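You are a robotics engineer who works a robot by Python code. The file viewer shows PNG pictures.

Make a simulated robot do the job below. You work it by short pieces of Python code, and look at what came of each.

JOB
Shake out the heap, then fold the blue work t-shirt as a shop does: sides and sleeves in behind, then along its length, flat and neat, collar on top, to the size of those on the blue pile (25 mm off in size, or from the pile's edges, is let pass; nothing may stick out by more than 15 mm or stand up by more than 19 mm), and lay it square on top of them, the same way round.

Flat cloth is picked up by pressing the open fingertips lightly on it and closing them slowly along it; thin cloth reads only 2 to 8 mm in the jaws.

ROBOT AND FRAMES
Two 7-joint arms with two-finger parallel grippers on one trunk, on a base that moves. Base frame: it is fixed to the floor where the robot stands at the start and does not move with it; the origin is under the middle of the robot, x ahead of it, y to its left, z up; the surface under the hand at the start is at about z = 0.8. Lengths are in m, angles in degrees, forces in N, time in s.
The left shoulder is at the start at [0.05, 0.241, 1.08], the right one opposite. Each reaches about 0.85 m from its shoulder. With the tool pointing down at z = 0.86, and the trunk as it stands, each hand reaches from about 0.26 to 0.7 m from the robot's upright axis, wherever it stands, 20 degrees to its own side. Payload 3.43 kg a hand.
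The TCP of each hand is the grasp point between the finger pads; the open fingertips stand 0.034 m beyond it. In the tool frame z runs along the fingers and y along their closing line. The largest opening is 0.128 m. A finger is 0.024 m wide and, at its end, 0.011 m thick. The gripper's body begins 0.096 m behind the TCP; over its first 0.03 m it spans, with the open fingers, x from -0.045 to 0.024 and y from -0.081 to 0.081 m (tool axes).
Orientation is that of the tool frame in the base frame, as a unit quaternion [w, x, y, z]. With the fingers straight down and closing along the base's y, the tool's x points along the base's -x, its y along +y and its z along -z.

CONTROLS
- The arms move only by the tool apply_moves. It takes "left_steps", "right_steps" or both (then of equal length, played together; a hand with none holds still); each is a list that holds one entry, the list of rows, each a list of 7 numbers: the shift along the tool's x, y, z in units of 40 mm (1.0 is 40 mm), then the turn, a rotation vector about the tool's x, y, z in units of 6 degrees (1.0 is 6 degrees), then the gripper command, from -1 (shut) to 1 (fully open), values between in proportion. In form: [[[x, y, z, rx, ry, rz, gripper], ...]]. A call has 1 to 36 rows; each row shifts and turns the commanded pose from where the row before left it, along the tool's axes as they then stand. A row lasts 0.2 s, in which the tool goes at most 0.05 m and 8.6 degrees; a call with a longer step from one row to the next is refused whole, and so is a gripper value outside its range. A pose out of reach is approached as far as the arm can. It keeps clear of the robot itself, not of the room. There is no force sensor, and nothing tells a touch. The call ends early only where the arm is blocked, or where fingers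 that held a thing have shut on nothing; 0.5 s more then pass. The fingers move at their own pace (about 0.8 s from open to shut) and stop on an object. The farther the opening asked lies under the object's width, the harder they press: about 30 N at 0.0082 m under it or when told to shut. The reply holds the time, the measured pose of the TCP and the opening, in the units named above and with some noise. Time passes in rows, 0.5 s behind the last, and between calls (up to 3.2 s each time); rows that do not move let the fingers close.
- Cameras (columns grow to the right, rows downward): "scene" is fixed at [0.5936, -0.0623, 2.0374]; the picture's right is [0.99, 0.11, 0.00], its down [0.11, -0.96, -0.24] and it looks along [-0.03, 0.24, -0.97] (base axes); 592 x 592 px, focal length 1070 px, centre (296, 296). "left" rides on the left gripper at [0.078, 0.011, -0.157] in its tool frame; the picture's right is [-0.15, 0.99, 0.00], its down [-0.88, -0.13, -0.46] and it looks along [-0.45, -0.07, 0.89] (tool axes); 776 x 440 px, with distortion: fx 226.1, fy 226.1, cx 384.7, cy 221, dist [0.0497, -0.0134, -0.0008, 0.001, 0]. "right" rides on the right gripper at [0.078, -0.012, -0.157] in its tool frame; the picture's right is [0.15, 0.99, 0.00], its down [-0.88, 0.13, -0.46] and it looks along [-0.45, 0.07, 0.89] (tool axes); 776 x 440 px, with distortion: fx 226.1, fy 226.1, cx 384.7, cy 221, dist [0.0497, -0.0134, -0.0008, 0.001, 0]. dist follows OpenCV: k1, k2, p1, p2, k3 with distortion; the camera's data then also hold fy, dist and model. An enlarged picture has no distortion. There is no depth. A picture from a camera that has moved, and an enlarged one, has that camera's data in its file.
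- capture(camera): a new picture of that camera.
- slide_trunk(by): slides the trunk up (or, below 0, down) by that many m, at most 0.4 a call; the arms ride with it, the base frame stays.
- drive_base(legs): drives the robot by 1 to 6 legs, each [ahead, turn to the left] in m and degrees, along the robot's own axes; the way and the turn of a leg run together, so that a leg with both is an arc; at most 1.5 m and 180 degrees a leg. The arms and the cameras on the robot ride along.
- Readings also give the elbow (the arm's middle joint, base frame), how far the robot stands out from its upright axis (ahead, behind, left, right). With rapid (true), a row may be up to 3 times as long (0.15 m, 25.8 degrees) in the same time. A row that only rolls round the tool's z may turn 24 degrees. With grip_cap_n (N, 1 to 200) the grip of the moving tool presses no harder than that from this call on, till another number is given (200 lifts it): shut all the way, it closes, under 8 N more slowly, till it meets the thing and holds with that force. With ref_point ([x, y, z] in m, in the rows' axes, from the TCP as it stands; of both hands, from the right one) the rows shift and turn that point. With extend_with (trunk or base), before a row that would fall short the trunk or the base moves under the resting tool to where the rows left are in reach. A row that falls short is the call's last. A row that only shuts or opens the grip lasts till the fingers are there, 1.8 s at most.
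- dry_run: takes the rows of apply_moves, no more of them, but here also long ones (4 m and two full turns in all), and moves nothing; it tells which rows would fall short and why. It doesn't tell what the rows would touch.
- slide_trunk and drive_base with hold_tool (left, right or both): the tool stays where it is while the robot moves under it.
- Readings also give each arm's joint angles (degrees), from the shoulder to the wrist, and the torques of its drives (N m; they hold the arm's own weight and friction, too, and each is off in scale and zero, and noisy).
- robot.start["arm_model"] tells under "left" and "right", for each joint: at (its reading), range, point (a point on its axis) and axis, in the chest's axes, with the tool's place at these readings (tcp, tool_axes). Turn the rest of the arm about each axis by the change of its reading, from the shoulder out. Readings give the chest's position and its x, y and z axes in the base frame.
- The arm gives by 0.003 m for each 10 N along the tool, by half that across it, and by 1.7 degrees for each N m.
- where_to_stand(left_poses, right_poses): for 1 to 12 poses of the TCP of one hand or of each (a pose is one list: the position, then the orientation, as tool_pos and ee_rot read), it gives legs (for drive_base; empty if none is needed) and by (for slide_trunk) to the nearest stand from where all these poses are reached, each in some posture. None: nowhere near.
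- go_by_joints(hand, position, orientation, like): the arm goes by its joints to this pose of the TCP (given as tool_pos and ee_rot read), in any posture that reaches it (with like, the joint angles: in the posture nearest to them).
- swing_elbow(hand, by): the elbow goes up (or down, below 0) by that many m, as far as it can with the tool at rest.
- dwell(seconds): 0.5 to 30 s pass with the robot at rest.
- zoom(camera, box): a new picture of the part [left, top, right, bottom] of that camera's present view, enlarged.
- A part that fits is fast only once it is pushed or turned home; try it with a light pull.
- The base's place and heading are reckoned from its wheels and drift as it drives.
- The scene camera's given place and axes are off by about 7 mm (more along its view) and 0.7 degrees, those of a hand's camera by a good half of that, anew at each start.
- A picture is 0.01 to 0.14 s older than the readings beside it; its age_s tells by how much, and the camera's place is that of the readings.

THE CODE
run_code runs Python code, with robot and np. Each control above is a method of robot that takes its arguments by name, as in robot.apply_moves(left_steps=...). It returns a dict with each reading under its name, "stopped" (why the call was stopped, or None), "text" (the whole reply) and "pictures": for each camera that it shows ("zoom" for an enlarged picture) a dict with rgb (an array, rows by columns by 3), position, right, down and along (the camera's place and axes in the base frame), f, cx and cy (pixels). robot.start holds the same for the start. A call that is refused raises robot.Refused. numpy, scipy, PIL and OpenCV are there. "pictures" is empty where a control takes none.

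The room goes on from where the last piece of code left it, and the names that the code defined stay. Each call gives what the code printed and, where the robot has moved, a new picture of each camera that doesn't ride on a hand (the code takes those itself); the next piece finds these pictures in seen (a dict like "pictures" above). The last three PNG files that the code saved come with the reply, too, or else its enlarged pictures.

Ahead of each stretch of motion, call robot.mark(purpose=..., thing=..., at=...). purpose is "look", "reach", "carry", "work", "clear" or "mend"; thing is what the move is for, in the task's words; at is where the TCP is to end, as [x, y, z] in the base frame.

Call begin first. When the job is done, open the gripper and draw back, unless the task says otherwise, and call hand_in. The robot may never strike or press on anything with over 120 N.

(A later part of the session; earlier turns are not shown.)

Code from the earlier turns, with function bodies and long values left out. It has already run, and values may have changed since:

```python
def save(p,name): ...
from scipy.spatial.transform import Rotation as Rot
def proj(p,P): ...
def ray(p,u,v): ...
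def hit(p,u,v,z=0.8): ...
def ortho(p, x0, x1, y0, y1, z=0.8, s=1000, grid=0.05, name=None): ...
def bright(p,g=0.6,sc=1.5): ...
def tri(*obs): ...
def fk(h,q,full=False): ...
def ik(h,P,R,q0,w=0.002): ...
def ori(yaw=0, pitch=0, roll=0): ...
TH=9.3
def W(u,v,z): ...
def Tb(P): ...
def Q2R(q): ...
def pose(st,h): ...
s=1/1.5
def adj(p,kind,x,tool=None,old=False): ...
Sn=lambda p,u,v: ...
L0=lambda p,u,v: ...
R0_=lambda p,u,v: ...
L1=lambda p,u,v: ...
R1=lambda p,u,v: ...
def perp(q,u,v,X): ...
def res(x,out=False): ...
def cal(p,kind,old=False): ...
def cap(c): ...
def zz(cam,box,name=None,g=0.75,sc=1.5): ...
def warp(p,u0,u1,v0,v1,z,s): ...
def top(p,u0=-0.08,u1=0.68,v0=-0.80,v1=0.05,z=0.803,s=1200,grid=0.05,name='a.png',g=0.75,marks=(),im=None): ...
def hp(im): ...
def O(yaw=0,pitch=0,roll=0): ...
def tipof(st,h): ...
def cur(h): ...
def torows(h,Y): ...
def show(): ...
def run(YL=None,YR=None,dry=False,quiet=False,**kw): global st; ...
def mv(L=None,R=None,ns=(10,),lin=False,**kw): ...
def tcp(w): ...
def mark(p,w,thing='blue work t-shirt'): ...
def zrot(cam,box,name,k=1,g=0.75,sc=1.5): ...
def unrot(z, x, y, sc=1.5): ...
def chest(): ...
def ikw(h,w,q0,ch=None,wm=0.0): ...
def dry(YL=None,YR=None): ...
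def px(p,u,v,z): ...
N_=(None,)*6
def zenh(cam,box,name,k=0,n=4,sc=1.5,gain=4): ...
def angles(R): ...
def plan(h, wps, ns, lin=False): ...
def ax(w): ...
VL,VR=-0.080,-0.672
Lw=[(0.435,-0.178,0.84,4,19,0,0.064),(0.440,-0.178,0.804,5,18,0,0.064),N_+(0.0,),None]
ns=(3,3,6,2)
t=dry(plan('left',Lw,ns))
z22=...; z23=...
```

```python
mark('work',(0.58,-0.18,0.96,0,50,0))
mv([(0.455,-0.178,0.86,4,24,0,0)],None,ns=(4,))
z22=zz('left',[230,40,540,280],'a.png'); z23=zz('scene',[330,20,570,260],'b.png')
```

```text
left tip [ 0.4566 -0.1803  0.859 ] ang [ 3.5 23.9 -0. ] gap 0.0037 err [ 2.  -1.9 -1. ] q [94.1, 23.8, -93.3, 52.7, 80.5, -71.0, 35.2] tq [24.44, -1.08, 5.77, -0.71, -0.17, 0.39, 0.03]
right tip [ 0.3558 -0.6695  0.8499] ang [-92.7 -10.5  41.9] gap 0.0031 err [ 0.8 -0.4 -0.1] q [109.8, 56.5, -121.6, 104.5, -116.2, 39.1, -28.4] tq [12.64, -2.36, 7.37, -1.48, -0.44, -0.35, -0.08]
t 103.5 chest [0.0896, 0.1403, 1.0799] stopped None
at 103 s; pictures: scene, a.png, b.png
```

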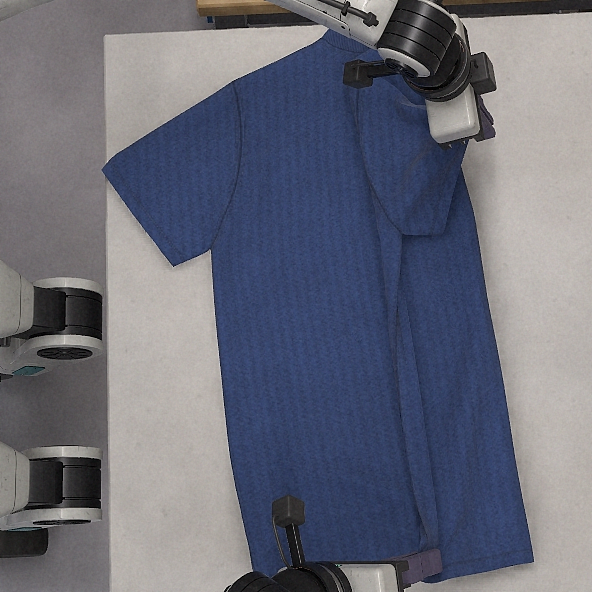

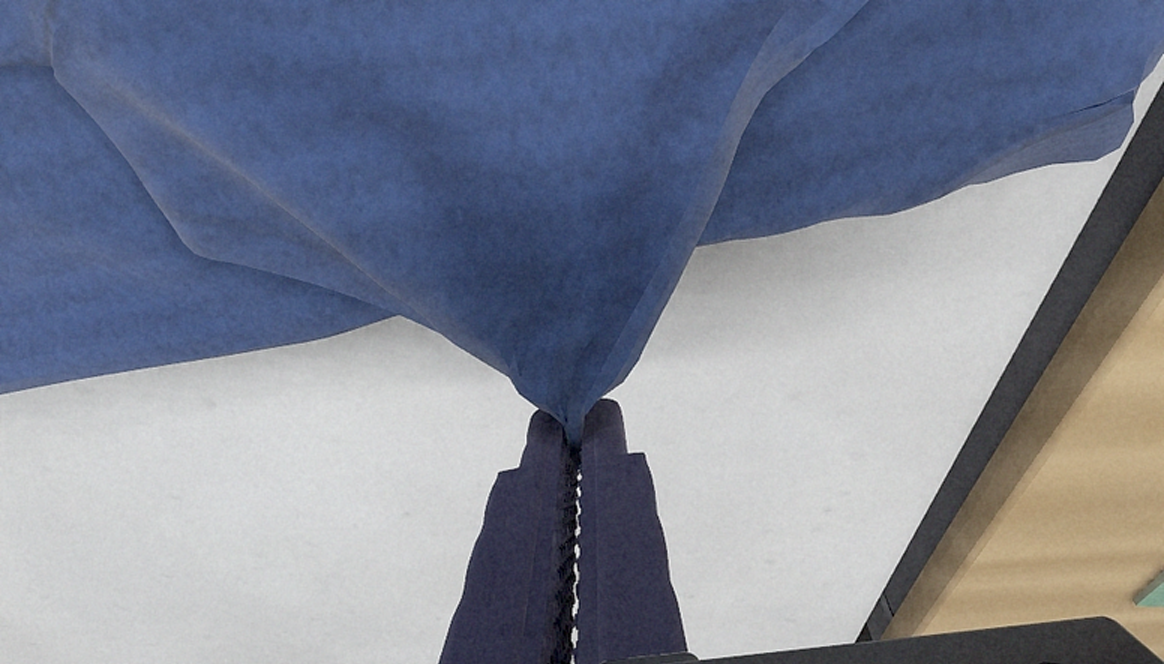

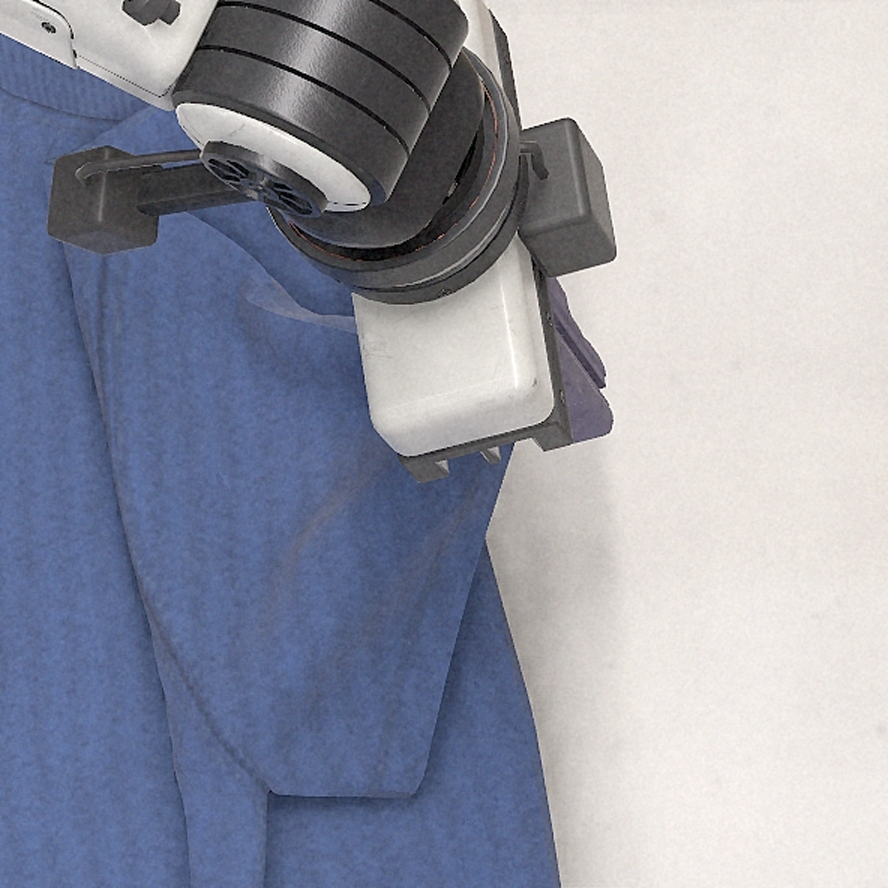

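```python
Lw=[(0.50,-0.18,0.965,2,45,0,0),(0.595,-0.186,1.03,0,70,0,0)]
Rw=[(0.44,VR,0.905,-92,-8,48,0),(0.572,VR,0.895,-90,0,58,0)]
ns=(6,8)
YL=plan('left',Lw,ns); YR=plan('right',Rw,ns); print(np.round(np.linalg.norm(YL[:,:3]-YR[:,:3],axis=1),3)); t=dry(YL,YR); print(t)
if t.startswith('every'):
    run(YL,YR)
    ps2=cap('scene'); top(ps2,z=0.80); save(cap('left'),'b.png'); save(cap('right'),'c.png')
```

```text
[0.501 0.5   0.5   0.499 0.499 0.499 0.5   0.5   0.501 0.502 0.503 0.504
 0.505 0.505]
every row is in reach
left tip [ 0.5966 -0.1889  1.0282] ang [-0.6 69.8 -0.2] gap 0.0037 err [ 2.  -2.2 -1.7] q [96.2, 24.5, -94.4, 54.3, 44.1, -36.6, 56.6] tq [25.04, -0.29, 6.17, -1.1, -0.37, 0.75, -0.01]
right tip [ 0.5722 -0.6734  0.8955] ang [-90.7  -0.5  58.2] gap 0.0034 err [ 0.4 -1.3  0.4] q [96.5, 25.5, -116.1, 51.5, -114.9, 26.5, -36.5] tq [18.27, -0.76, 5.43, -2.61, -0.47, -0.49, -0.12]
t 107.0 chest [0.0895, 0.1404, 1.0803] stopped None
at 108 s; pictures: scene, a.png, b.png, c.png
```

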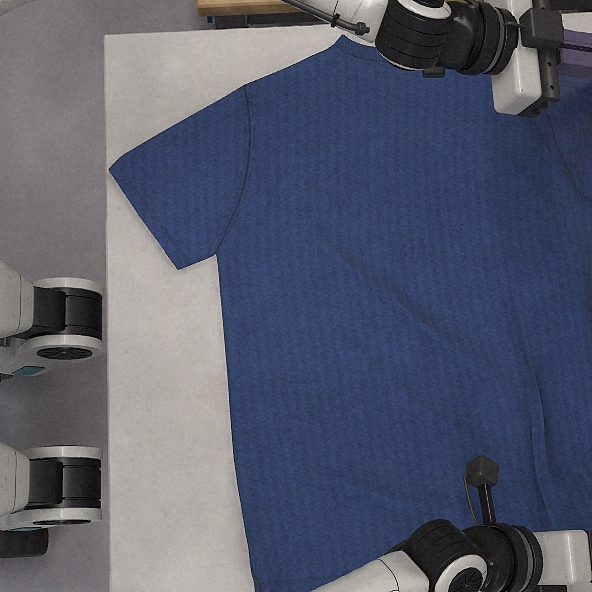

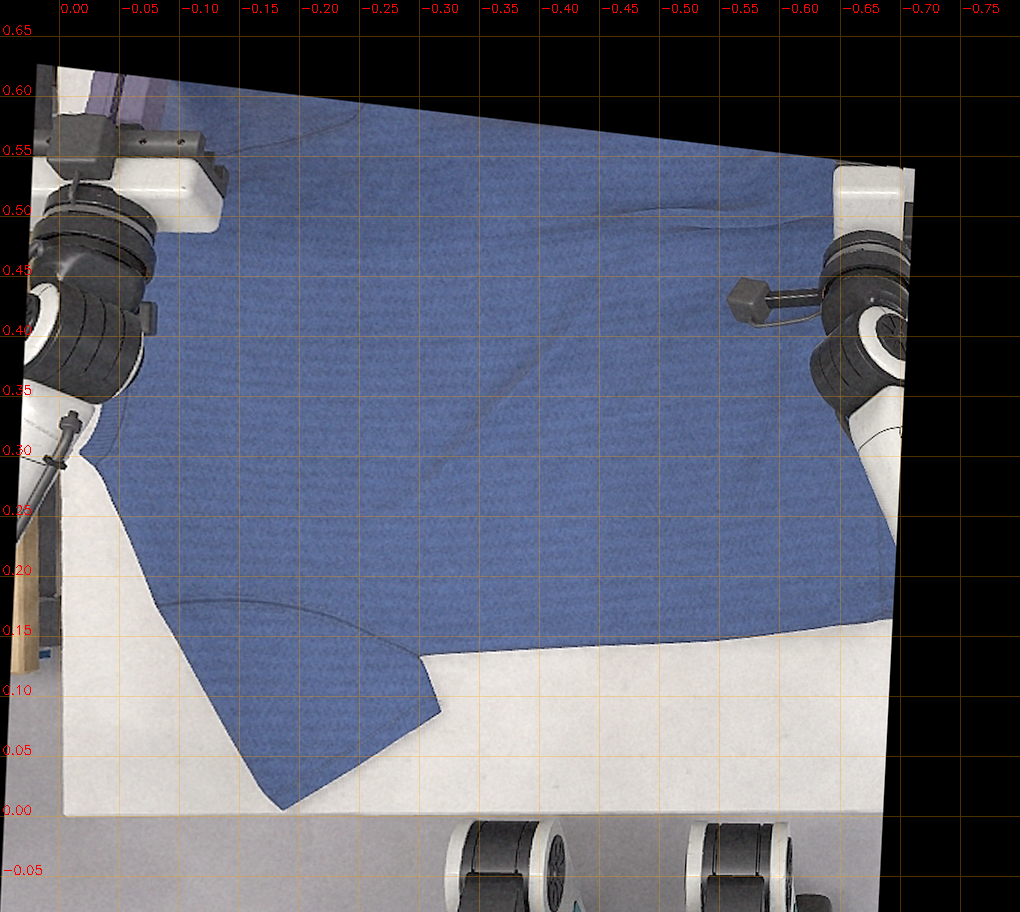

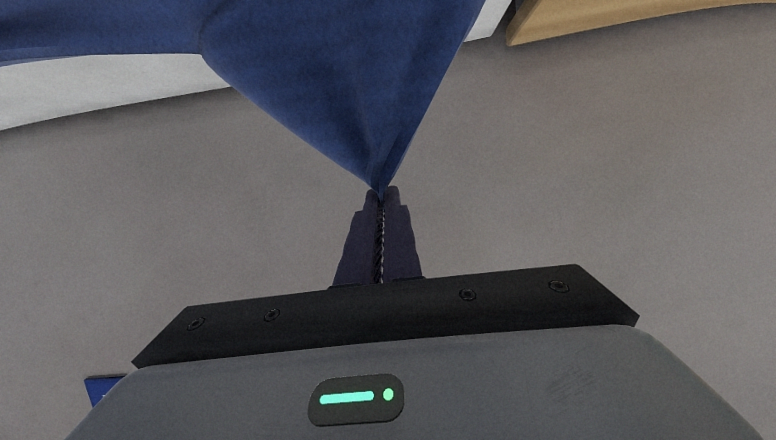

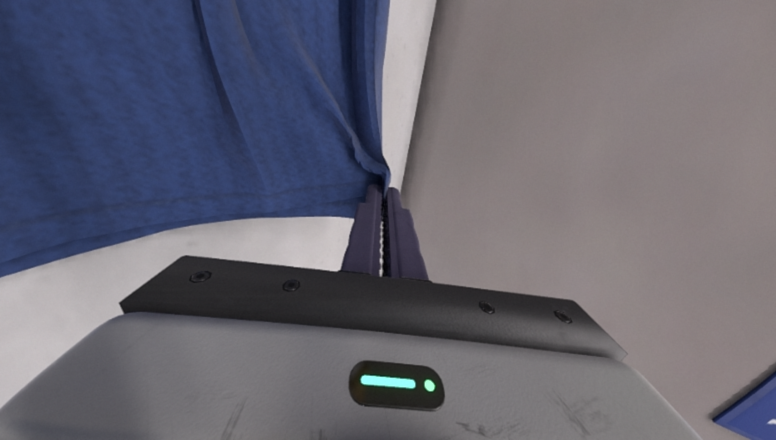

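```python
Lw=[(0.575,-0.187,0.995,0,68,0,0),(0.49,-0.192,0.98,0,66,0,0),(0.395,-0.197,0.925,0,58,0,0),(0.335,-0.199,0.845,0,50,0,0)]
Rw=[(0.578,VR,0.862,-90,0,54,0),(0.552,VR-0.001,0.855,-90,0,52,0),(0.52,VR-0.003,0.847,-90,0,50,0),(0.495,VR-0.004,0.83,-90,0,48,0)]
ns=(4,4,5,5)
YL=plan('left',Lw,ns); YR=plan('right',Rw,ns); print(np.round(np.linalg.norm(YL[:,:3]-YR[:,:3],axis=1),3)); t=dry(YL,YR); print(t)
if t.startswith('every'):
    mark('work',Lw[-1]); run(YL,YR)
    ps2=cap('scene'); top(ps2,z=0.805); save(cap('left'),'b.png'); save(cap('right'),'c.png')
```

```text
[0.505 0.504 0.504 0.503 0.502 0.501 0.501 0.501 0.501 0.5   0.5   0.5
 0.5   0.5   0.501 0.502 0.503 0.503]
every row is in reach
left tip [ 0.336  -0.1999  0.8439] ang [-0.5 49.9 -0.1] gap 0.0037 err [ 1.1 -0.4 -1.1] q [88.2, 51.0, -100.3, 117.0, 33.2, -66.0, 82.6] tq [17.52, -0.43, 7.14, 0.2, -0.53, 0.1, -0.03]
right tip [ 0.4955 -0.6773  0.8307] ang [-90.6  -0.6  48.2] gap 0.0031 err [ 0.6 -1.3  0.6] q [99.0, 34.0, -120.6, 70.2, -117.2, 32.9, -29.4] tq [17.06, -0.91, 6.32, -2.33, -0.29, -0.29, -0.19]
t 111.7 chest [0.0895, 0.1404, 1.0814] stopped None
at 112 s; pictures: scene, a.png, b.png, c.png
```

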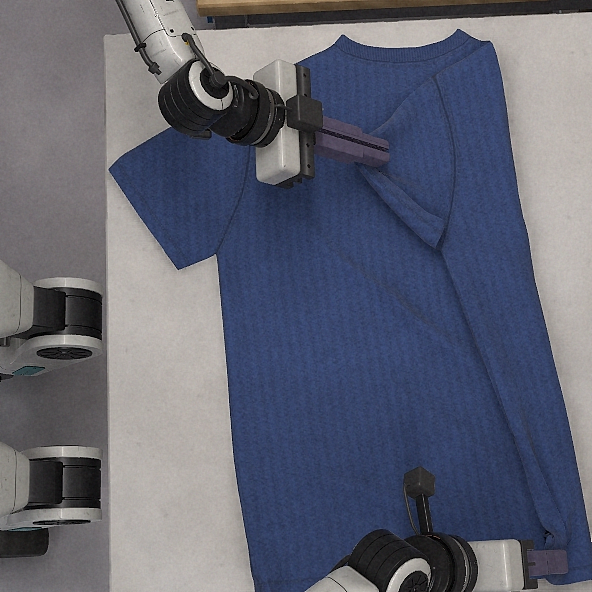

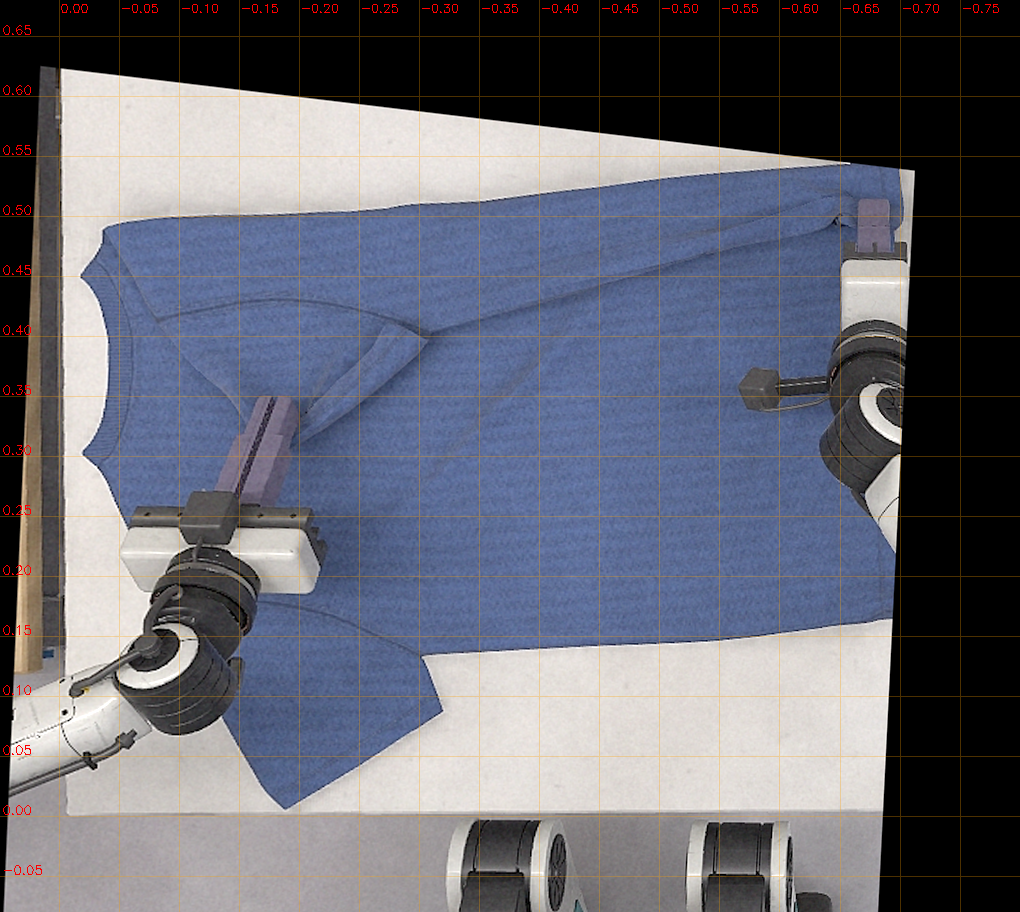

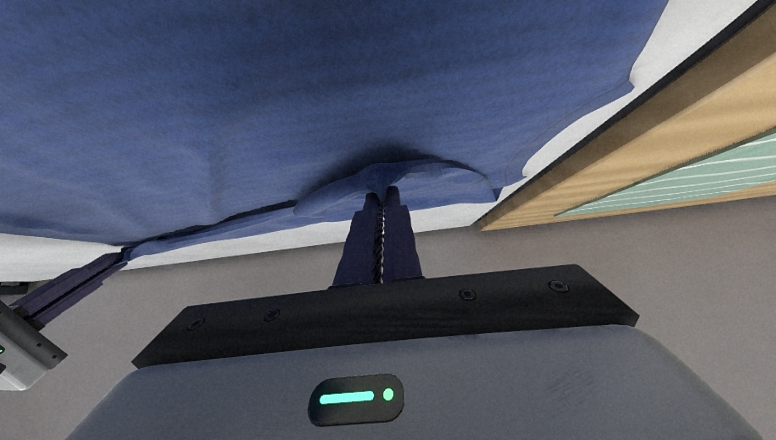

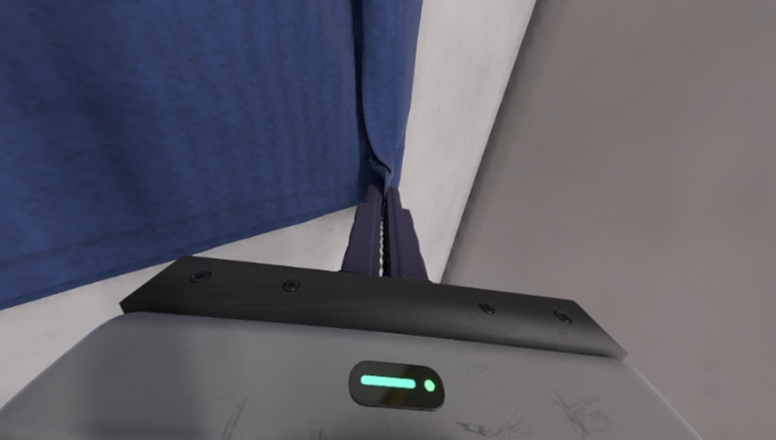

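```python
Lw=[(0.368,-0.197,0.852,0,50,0,0),(0.362,-0.197,0.826,0,50,0,0)]
Rw=[(0.490,VR-0.005,0.825,-90,0,48,0),(0.484,VR-0.006,0.818,-90,0,47,0)]
mv(Lw,Rw,ns=(3,3))
ps2=cap('scene'); top(ps2,z=0.805); zz('left',[250,100,560,260],'b.png'); zz('right',[270,60,500,260],'c.png');
```

```text
left tip [ 0.3637 -0.1986  0.8252] ang [-0.5 49.9 -0.1] gap 0.0037 err [ 1.9 -1.1 -0.8] q [86.8, 48.2, -101.3, 109.9, 32.4, -61.5, 81.7] tq [18.42, -0.41, 7.35, 0.26, -0.5, 0.18, -0.02]
right tip [ 0.4844 -0.679   0.8188] ang [-90.5  -0.6  47.3] gap 0.0034 err [ 0.4 -1.   0.6] q [98.6, 35.4, -120.8, 72.7, -119.0, 33.3, -27.7] tq [16.32, -0.66, 6.35, -2.08, -0.45, -0.22, -0.11]
t 113.2 chest [0.0894, 0.1404, 1.0801] stopped None
at 113 s; pictures: scene, a.png, b.png, c.png
```

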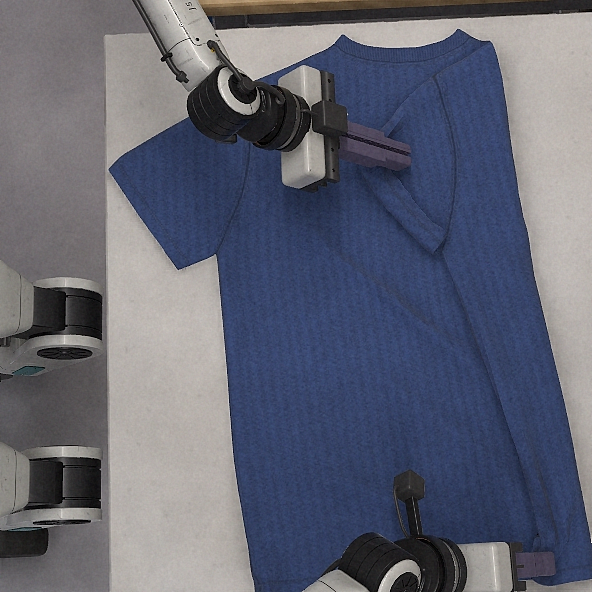

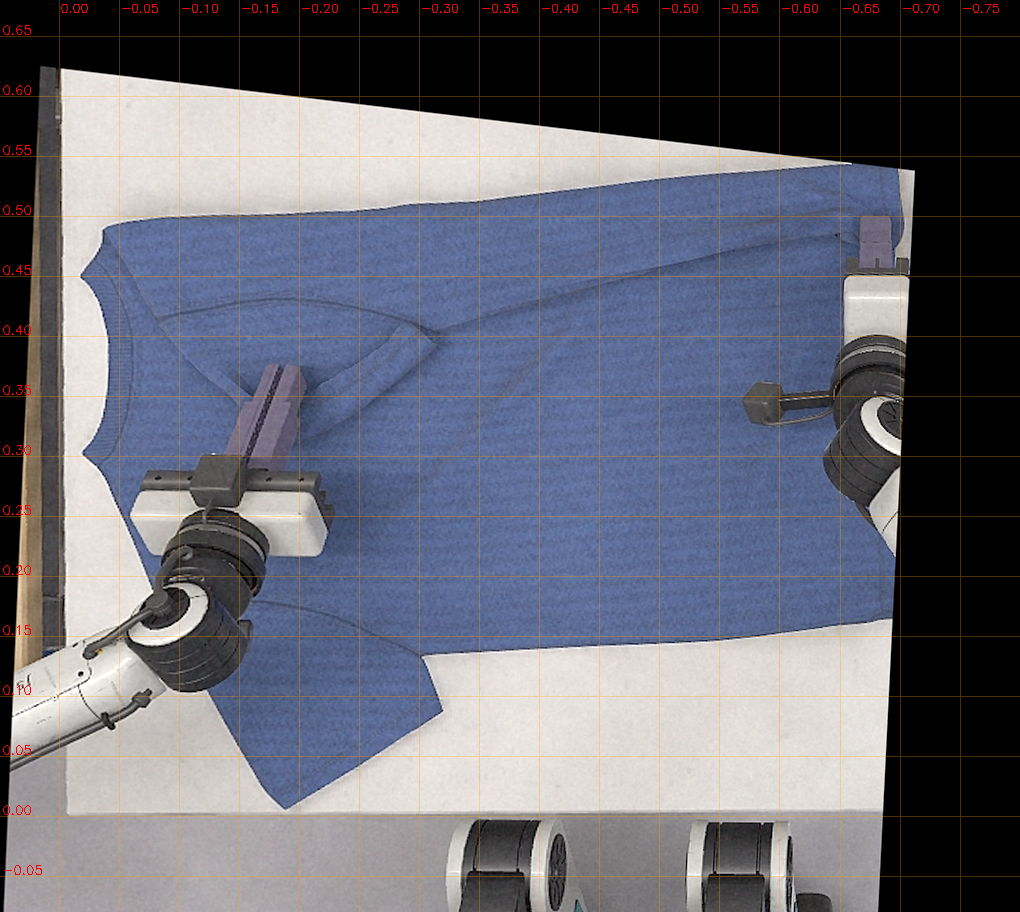

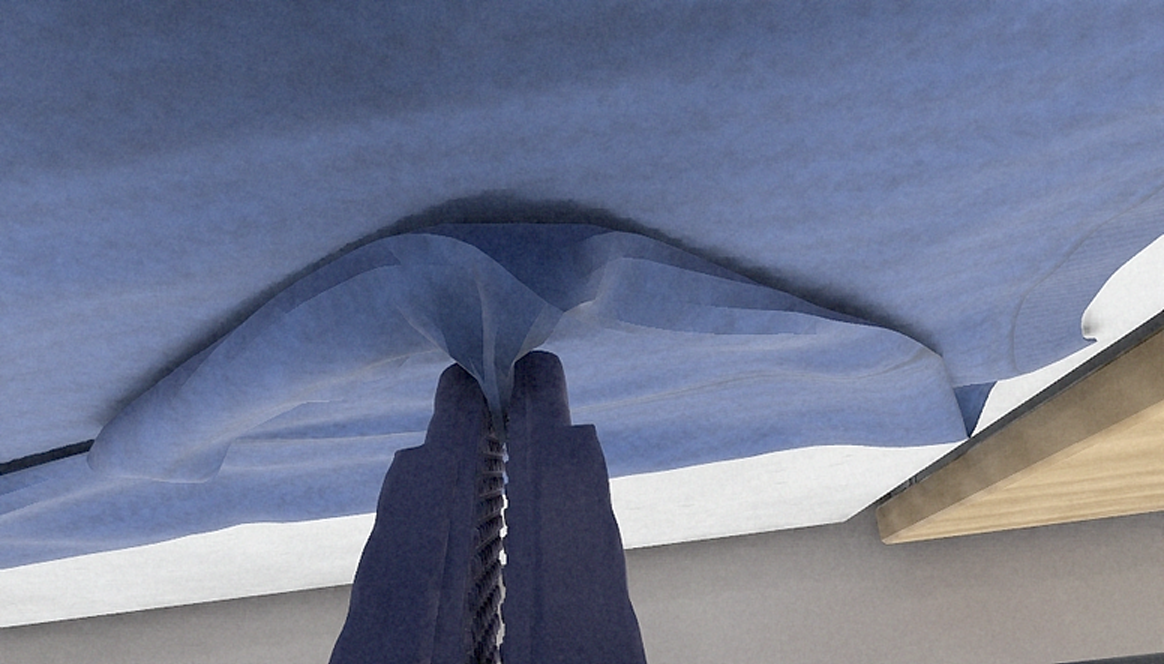

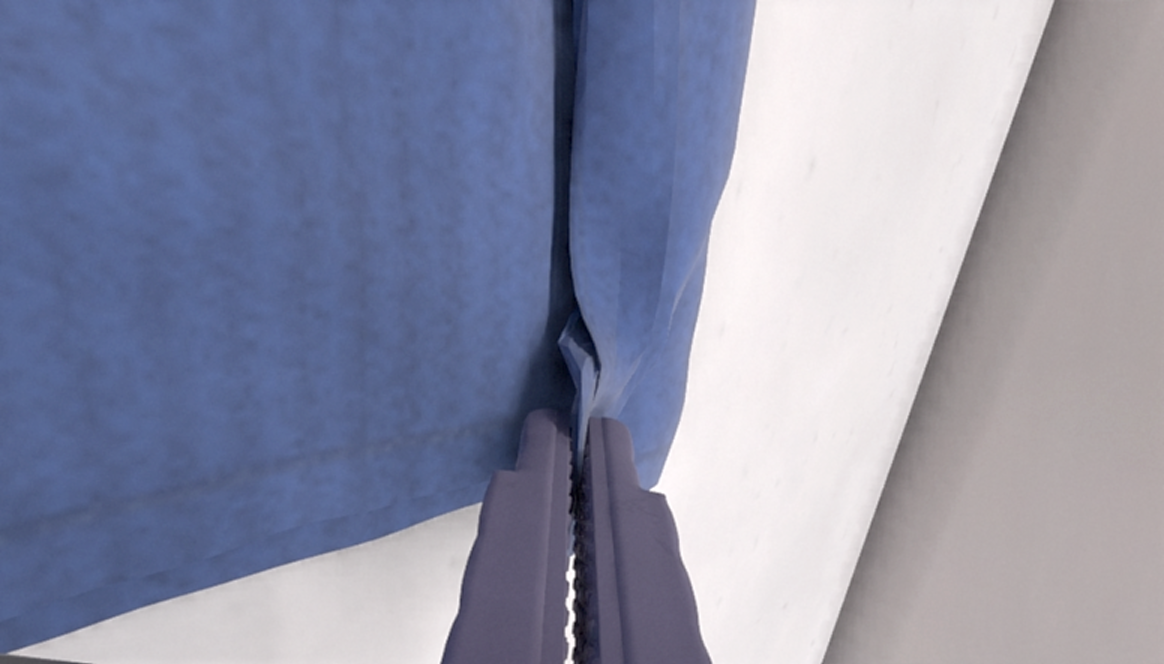

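```python
Lw=[(0.43,-0.193,0.925,0,56,0,0),(0.575,-0.187,0.935,0,60,0,0),(0.51,-0.19,0.955,0,62,0,0),(0.43,-0.193,0.925,0,58,0,0),(0.378,-0.195,0.85,0,50,0,0)]
Rw=[(0.487,VR-0.004,0.835,-90,0,48,0),(0.51,VR-0.003,0.845,-90,0,49,0),(0.50,VR-0.003,0.848,-90,0,49,0),(0.478,VR-0.004,0.842,-90,0,48,0),(0.458,VR-0.005,0.825,-90,0,47,0)]
ns=(4,5,3,3,4)
YL=plan('left',Lw,ns); YR=plan('right',Rw,ns); print(np.round(np.linalg.norm(YL[:,:3]-YR[:,:3],axis=1),3)); t=dry(YL,YR); print(t)
if t.startswith('every'):
    mark('mend',Lw[-1]); run(YL,YR)
    ps2=cap('scene'); top(ps2,z=0.805); zz('left',[250,100,560,260],'b.png'); zz('right',[270,60,500,260],'c.png')
```

```text
[0.495 0.494 0.495 0.495 0.493 0.494 0.496 0.499 0.5   0.5   0.498 0.497
 0.495 0.494 0.492 0.491 0.49  0.489 0.489]
every row is in reach
left tip [ 0.3795 -0.196   0.8491] ang [-0.4 50.   0.1] gap 0.0037 err [ 1.7 -0.6 -0.9] q [89.6, 47.4, -100.0, 107.2, 37.1, -61.3, 77.8] tq [19.23, -0.88, 7.53, -0.18, -0.54, 0.22, 0.0]
right tip [ 0.459  -0.6778  0.8258] ang [-90.5  -0.3  46.9] gap 0.0031 err [ 1.2 -0.6  0.8] q [101.2, 39.1, -121.4, 81.1, -123.4, 36.6, -22.8] tq [16.22, -1.13, 6.95, -1.74, -0.37, -0.26, -0.15]
t 117.8 chest [0.0894, 0.1404, 1.0801] stopped None
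at 118 s; pictures: scene, a.png, b.png, c.png
```

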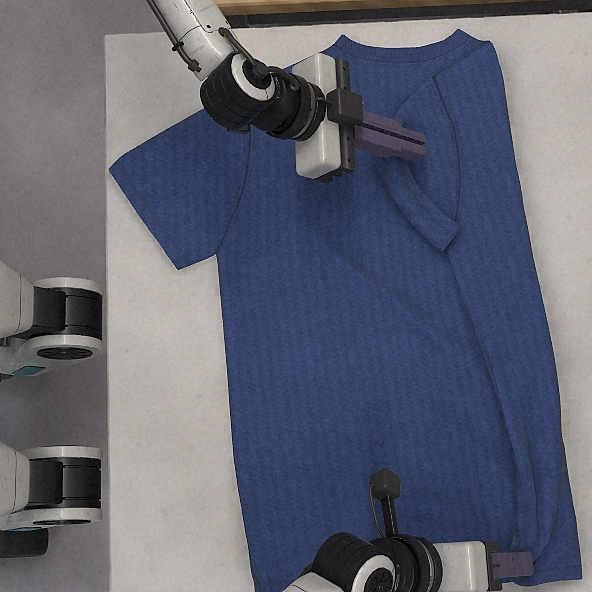

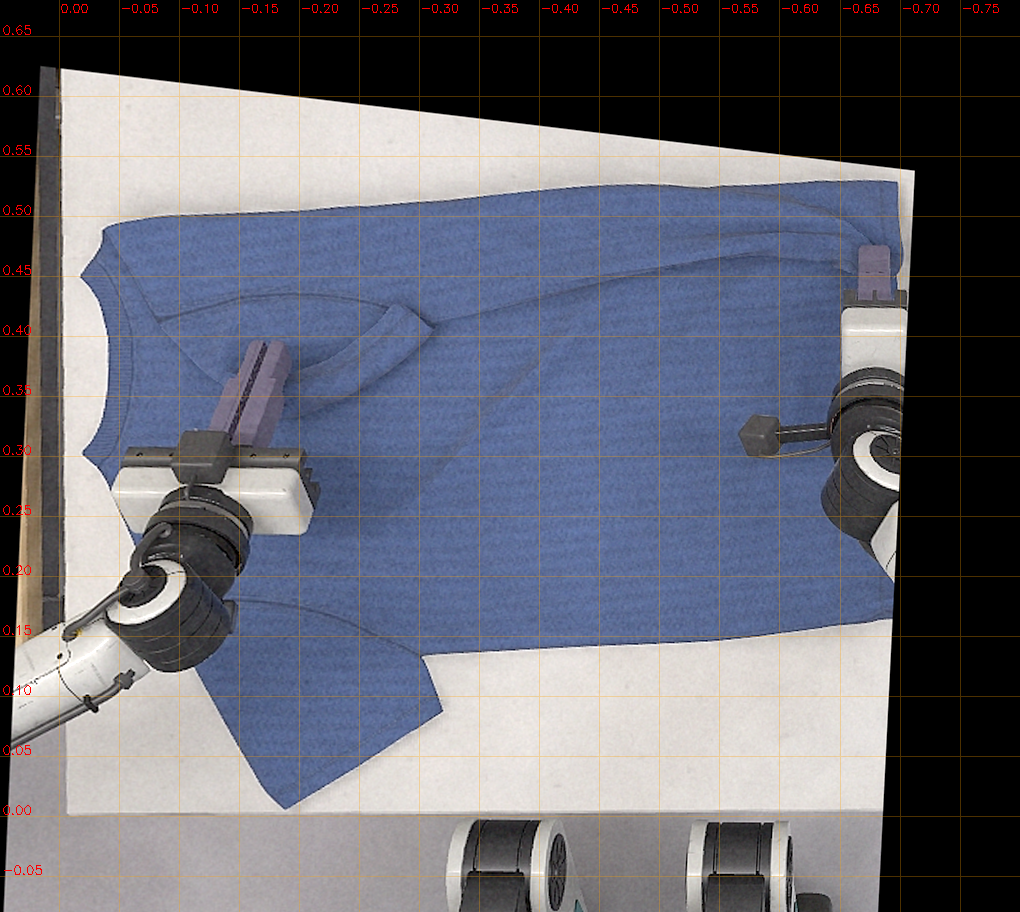

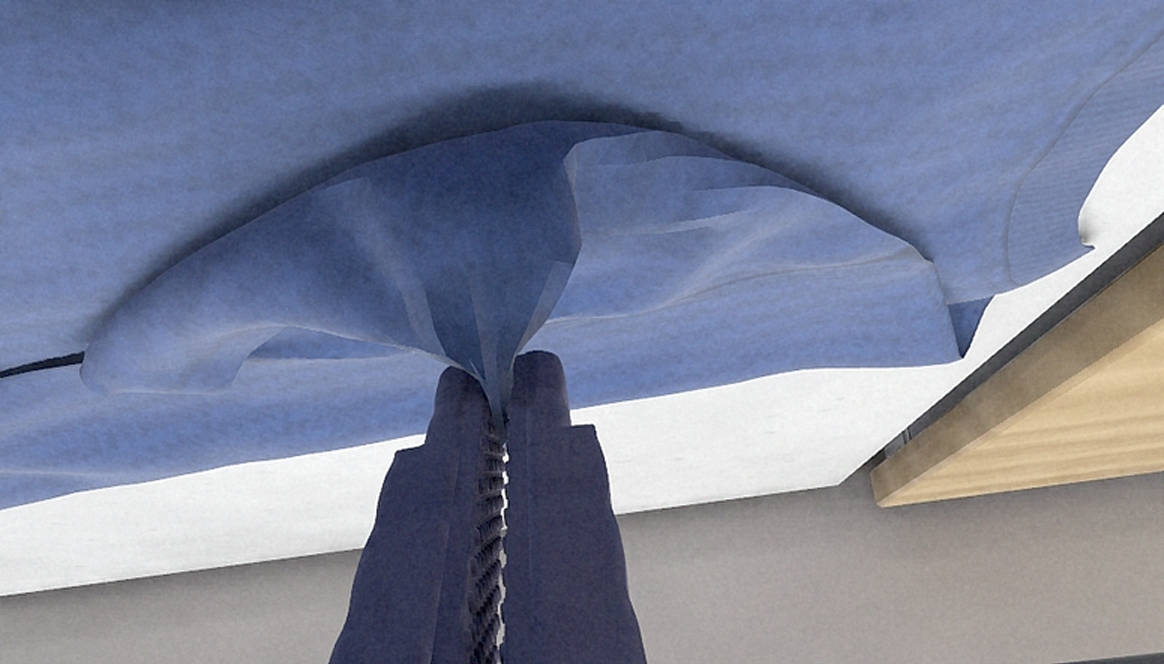

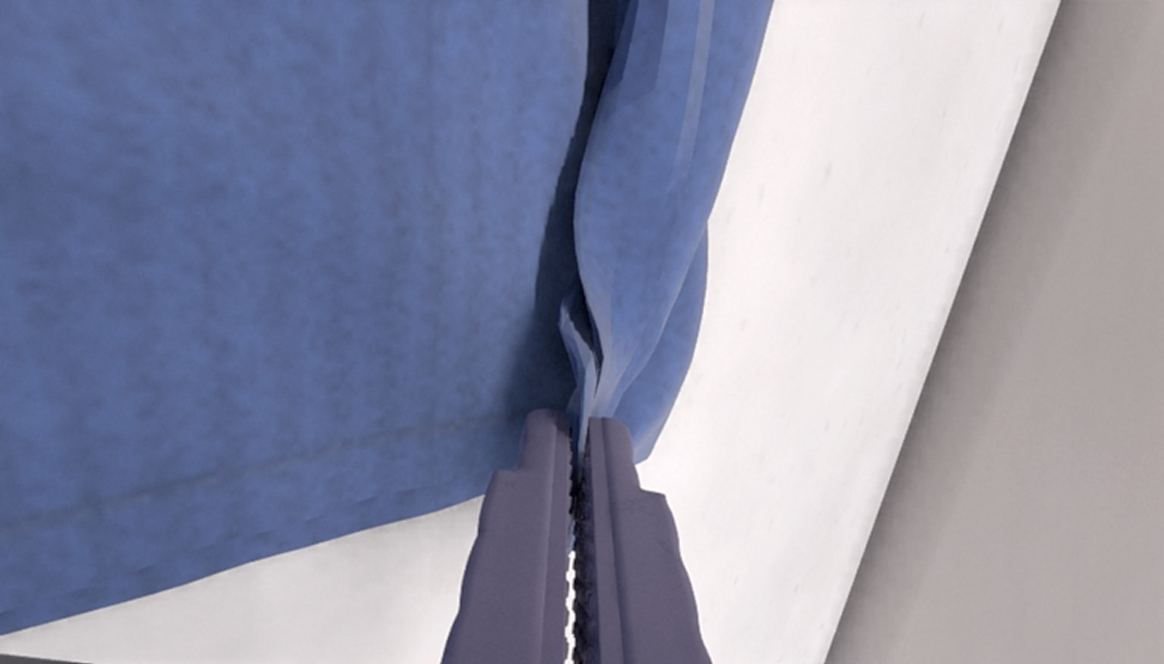

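```python
Lw=[(0.326,-0.191,0.832,0,50,0,0)]
Rw=[(0.452,VR-0.012,0.819,-90,-5,46,0)]
mark('work',Lw[-1]); mv(Lw,Rw,ns=(4,))
ps2=cap('scene'); top(ps2,z=0.805); zz('left',[250,100,560,260],'b.png'); zz('right',[270,60,500,260],'c.png');
```

```text
left tip [ 0.3277 -0.1919  0.8317] ang [-0.4 50.1  0.1] gap 0.0037 err [ 1.7 -0.5 -0.4] q [87.6, 52.7, -101.9, 118.6, 30.8, -65.4, 84.0] tq [16.2, -0.61, 7.18, 0.18, -0.5, 0.03, -0.01]
right tip [ 0.4531 -0.6846  0.82  ] ang [-90.3  -5.3  46.3] gap 0.0031 err [ 1.1 -0.5  0.9] q [101.2, 42.7, -121.9, 80.8, -116.2, 30.0, -31.6] tq [14.86, -0.98, 6.74, -1.8, -0.34, -0.36, -0.15]
t 119.0 chest [0.0895, 0.1404, 1.0795] stopped None
at 119 s; pictures: scene, a.png, b.png, c.png
```

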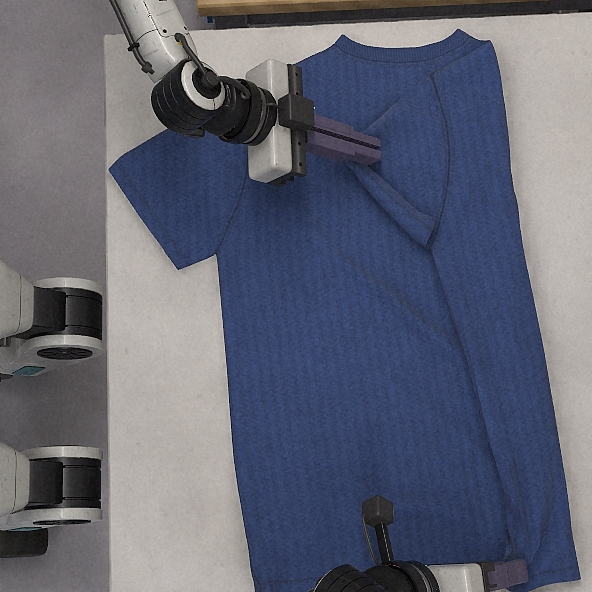

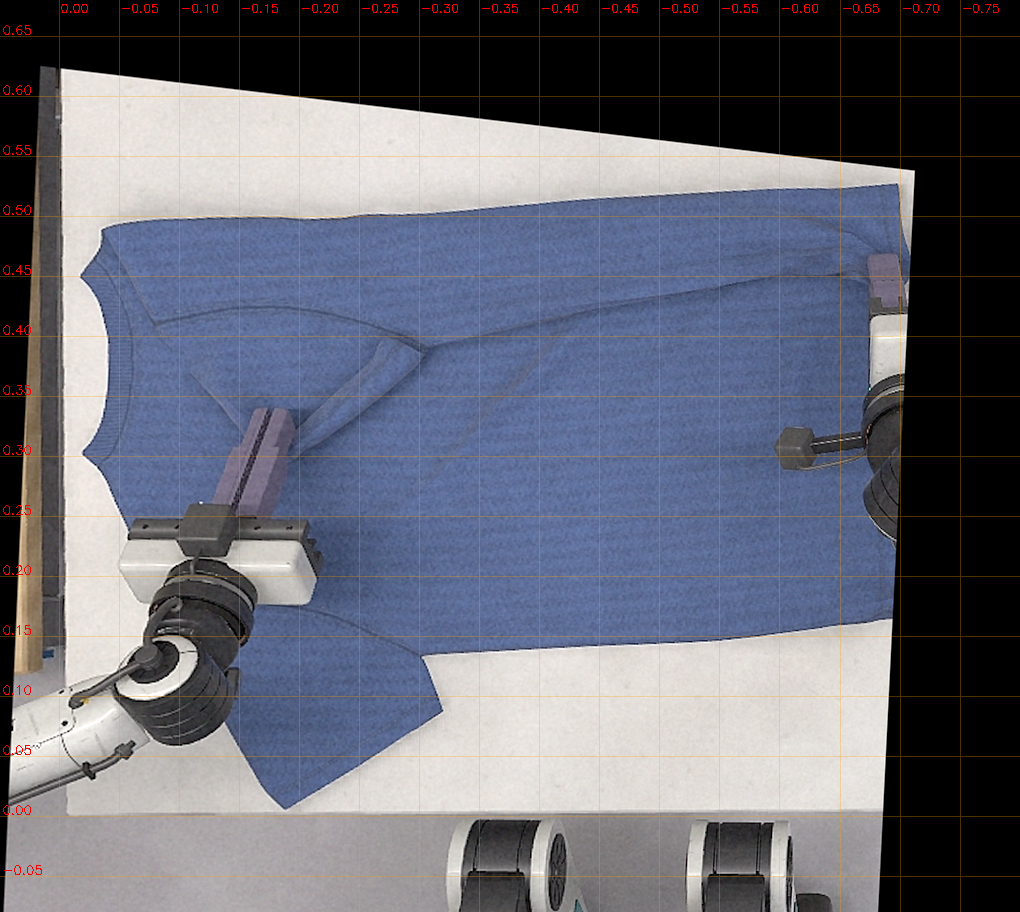

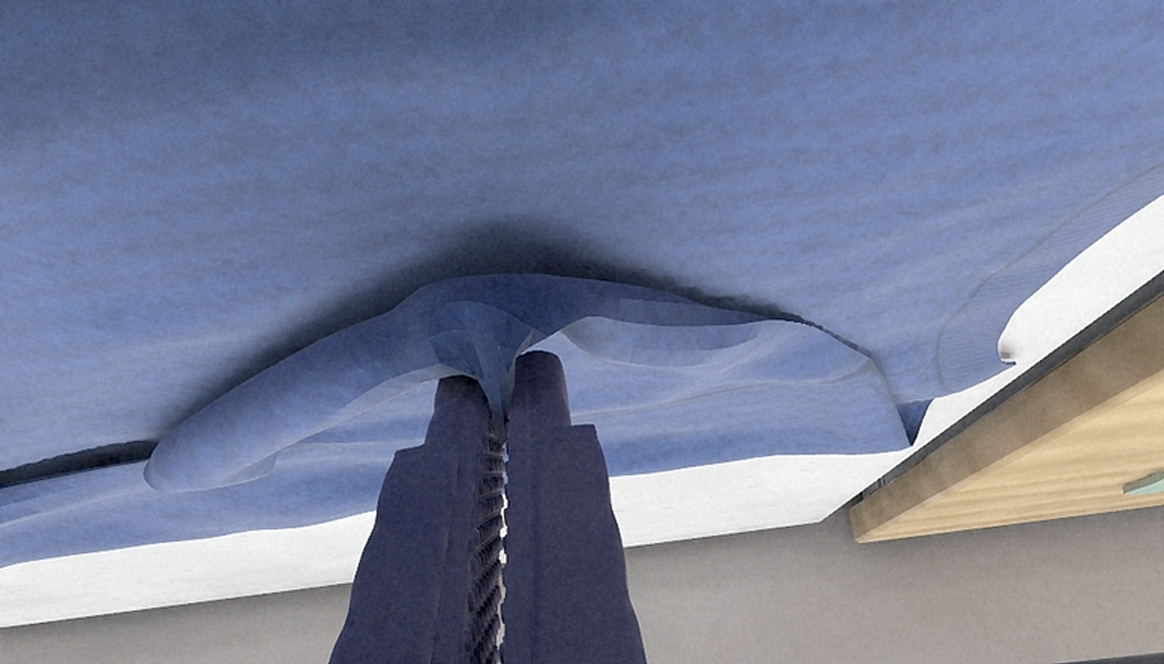

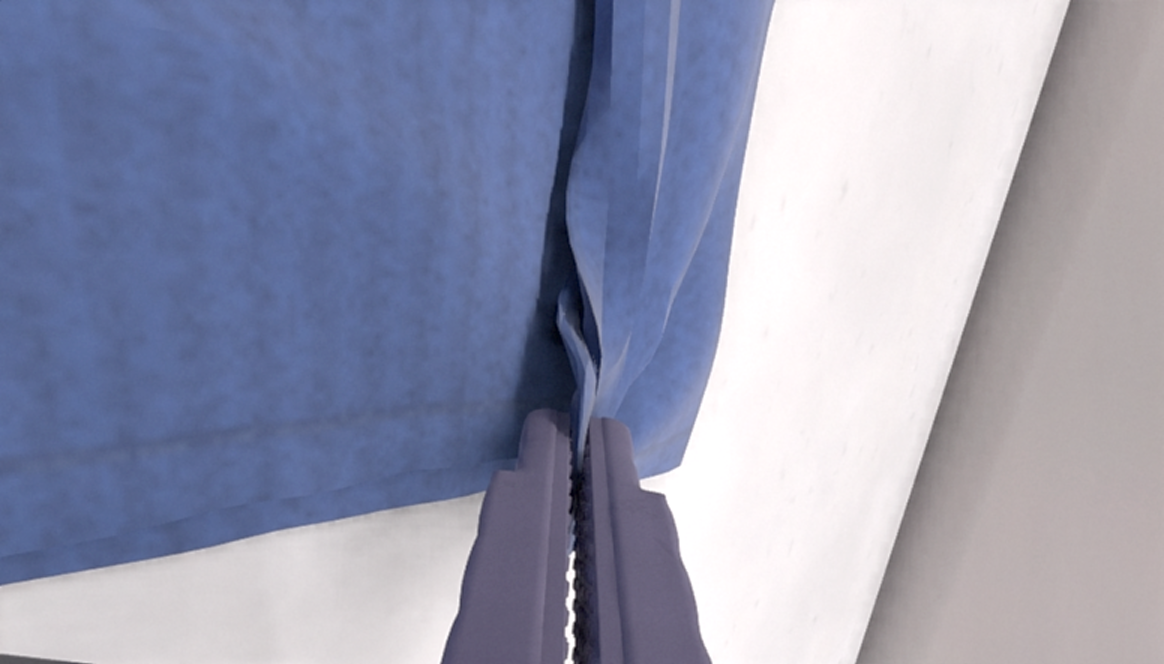

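```python
def stand(ub,vb,hd,z=1.08):
    return W(ub,vb,z),Rot.from_euler('z',TH+hd,degrees=True).as_matrix()
def best(h,w,ch):
    q0s=[[100,40,-95,85,90,-70,30]] if h=='left' else [[105,40,-110,85,-90,60,-110],[105,40,-110,85,-90,60,-20]]
    out=[ikw(h,w,q0,ch) for q0 in q0s]; return min(out,key=lambda o:o[1]+o[2]/300)
for un,uf in ((0.26,0.48),(0.13,0.35)):
  for ub,vb,hd in ((-0.265,-0.395,0),(-0.20,-0.395,0),(-0.265,-0.395,20)):
    ch=stand(ub,vb,hd); print('strip',un,uf,'stand',ub,vb,hd)
    for nm,h,w in [('Lfar start','left',(uf,-0.07,0.80,-30,35,0)),('Rnear start','right',(un,-0.07,0.80,55,35,0)),('Lfar end',"left",(uf,-0.66,0.83,-45,45,0)),('Lfar end2',"left",(uf,-0.55,0.83,-45,45,0)),('Rnear end','right',(un,-0.66,0.83,30,20,0)),
                   ('Rfar start','right',(uf,-0.07,0.80,45,45,0)),('Lnear end','left',(un,-0.66,0.83,-55,35,0))]:
        q,e,a=best(h,w,ch); print('   ',nm,np.round(q),round(e*1000),round(a,1))
```

```text
strip 0.26 0.48 stand -0.265 -0.395 0
    Lfar start [ 82.  36. -83.  40. 102. -55. -32.] 0 0.0
    Rnear start [  81.  -21.  -90.   53. -113.   52. -156.] 20 2.3
    Lfar end [ 82. -21. -90.  23.  84. -35.   0.] 57 4.9
    Lfar end2 [ 83. -21. -87.   8. 100. -41. -24.] 7 0.7
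    Rnear end [ 107.   60. -111.  105.  -88.   63. -165.] 0 0.0
    Rfar start [  78.  -21.  -90.   29. -107.   31. -170.] 97 7.3
    Lnear end [ 91. -14. -97.  63.  78. -52.  27.] 0 0.0
strip 0.26 0.48 stand -0.2 -0.395 0
    Lfar start [ 83.  52. -90.  69.  97. -50. -16.] 0 0.0
    Rnear start [  79.  -21.  -90.   64. -121.   59. -144.] 8 1.0
    Lfar end [ 83. -21. -90.  31.  76. -39.  11.] 19 1.8
    Lfar end2 [ 86.  -2. -96.  53.  79. -39.  16.] 0 0.0
    Rnear end [ 110.   69. -112.  121.  -93.   65. -159.] 0 0.0
    Rfar start [  78.  -21.  -90.   36. -115.   35. -160.] 61 5.0
    Lnear end [ 92. -12. -97.  78.  70. -55.  43.] 0 0.0
strip 0.26 0.48 stand -0.265 -0.395 20
    Lfar start [ 83.  -3. -77.   8. 101. -54. -47.] 40 4.9
    Rnear start [  97.    0. -111.   73. -104.   45. -131.] 0 0.0
    Lfar end [ 78. -21. -90.  48.  73. -30.   8.] 158 11.4
    Lfar end2 [ 81. -21. -90.  38.  87. -33.  -8.] 94 7.7
    Rnear end [ 106.   97. -104.  122.  -96.   73. -165.] 0 0.0
    Rfar start [  83.  -11. -102.   18.  -90.   34. -170.] 18 2.0
    Lnear end [ 81. -21. -90.  68.  71. -48.  17.] 67 7.4
strip 0.13 0.35 stand -0.265 -0.395 0
    Lfar start [ 87.  64. -96.  89.  92. -46.  -7.] 0 0.0
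    Rnear start [  77.  -21.  -90.   76. -128.   65. -133.] 6 0.8
    Lfar end [ 87. -17. -99.  49.  71. -41.  33.] 0 0.0
    Lfar end2 [ 87.   6. -96.  76.  63. -44.  38.] 0 0.0
    Rnear end [ 110.   79. -111.  134.  -97.   69. -154.] 0 0.0
    Rfar start [  77.  -21.  -90.   45. -124.   41. -149.] 31 2.9
    Lnear end [ 91. -12. -96.  90.  63. -61.  56.] 0 0.0
strip 0.13 0.35 stand -0.2 -0.395 0
    Lfar start [  90.   75. -100.  105.   87.  -45.    1.] 0 0.0
    Rnear start [  72.  -21.  -90.   87. -135.   73. -125.] 13 1.8
    Lfar end [ 87. -11. -98.  70.  56. -49.  51.] 0 0.0
    Lfar end2 [ 85.  10. -94.  92.  51. -52.  51.] 0 0.0
    Rnear end [ 118.   88. -117.  142.  -95.   72. -156.] 15 2.3
    Rfar start [  76.  -21.  -90.   55. -133.   49. -137.] 11 1.2
    Lnear end [ 91. -15. -96.  99.  58. -68.  67.] 0 0.0
strip 0.13 0.35 stand -0.265 -0.395 20
    Lfar start [ 83.  28. -88.  62.  96. -52. -20.] 0 0.0
    Rnear start [  99.   -4. -110.   93. -118.   56. -104.] 0 0.0
    Lfar end [ 77. -21. -90.  60.  60. -38.  24.] 85 7.5
    Lfar end2 [ 81. -21. -90.  51.  74. -41.  11.] 13 1.2
    Rnear end [ 103.  118.  -98.  142.  -94.   79. -166.] 16 2.3
    Rfar start [  93.   -0. -115.   64. -117.   38. -118.] 0 0.0
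    Lnear end [ 79. -21. -90.  87.  59. -59.  36.] 39 4.9
at 119 s; pictures: none, as the robot has not moved
```

```python
Lw=[(0.322,-0.191,0.830,0,50,0,0.012),(0.262,-0.195,0.828,0,42,0,0.016),(0.17,-0.19,0.90,-35,22,0,0.045),(0.03,-0.18,0.90,-72,12,0,0.05)]
Rw=[(0.450,VR-0.012,0.820,-90,-5,46,0.018),(0.405,VR-0.016,0.845,-90,-5,44,0.022),(0.30,-0.69,0.90,-90,-10,25,0.045),(0.18,-0.695,0.885,-90,-12,3,0.055)]
ns=(2,4,6,7)
t=dry(plan('left',Lw,ns),plan('right',Rw,ns)); print(t)
if t.startswith('every'):
    mark('reach',(0.02,-0.195,0.797,-72,5,0)); mv(Lw,Rw,ns=ns)
    ps2=cap('scene'); top(ps2,z=0.805); save(cap('left'),'b.png'); save(cap('right'),'c.png')
```

```text
every row is in reach
left tip [ 0.0323 -0.1789  0.9003] ang [-72.2  12.1   0.1] gap 0.0507 err [2.  1.5 0.3] q [110.8, 76.2, -90.6, 139.8, 109.5, -86.8, -6.5] tq [8.65, -3.05, 4.72, -2.33, 0.05, 0.25, 0.06]
right tip [ 0.1809 -0.6954  0.8852] ang [-90.1 -12.1   3. ] gap 0.0554 err [ 0.9 -0.3  0.2] q [125.0, 62.3, -121.8, 103.4, -66.7, 77.0, -56.0] tq [10.28, -4.61, 7.05, -1.59, 0.18, -0.12, -0.13]
t 123.4 chest [0.0895, 0.1404, 1.0797] stopped None
at 123 s; pictures: scene, a.png, b.png, c.png
```

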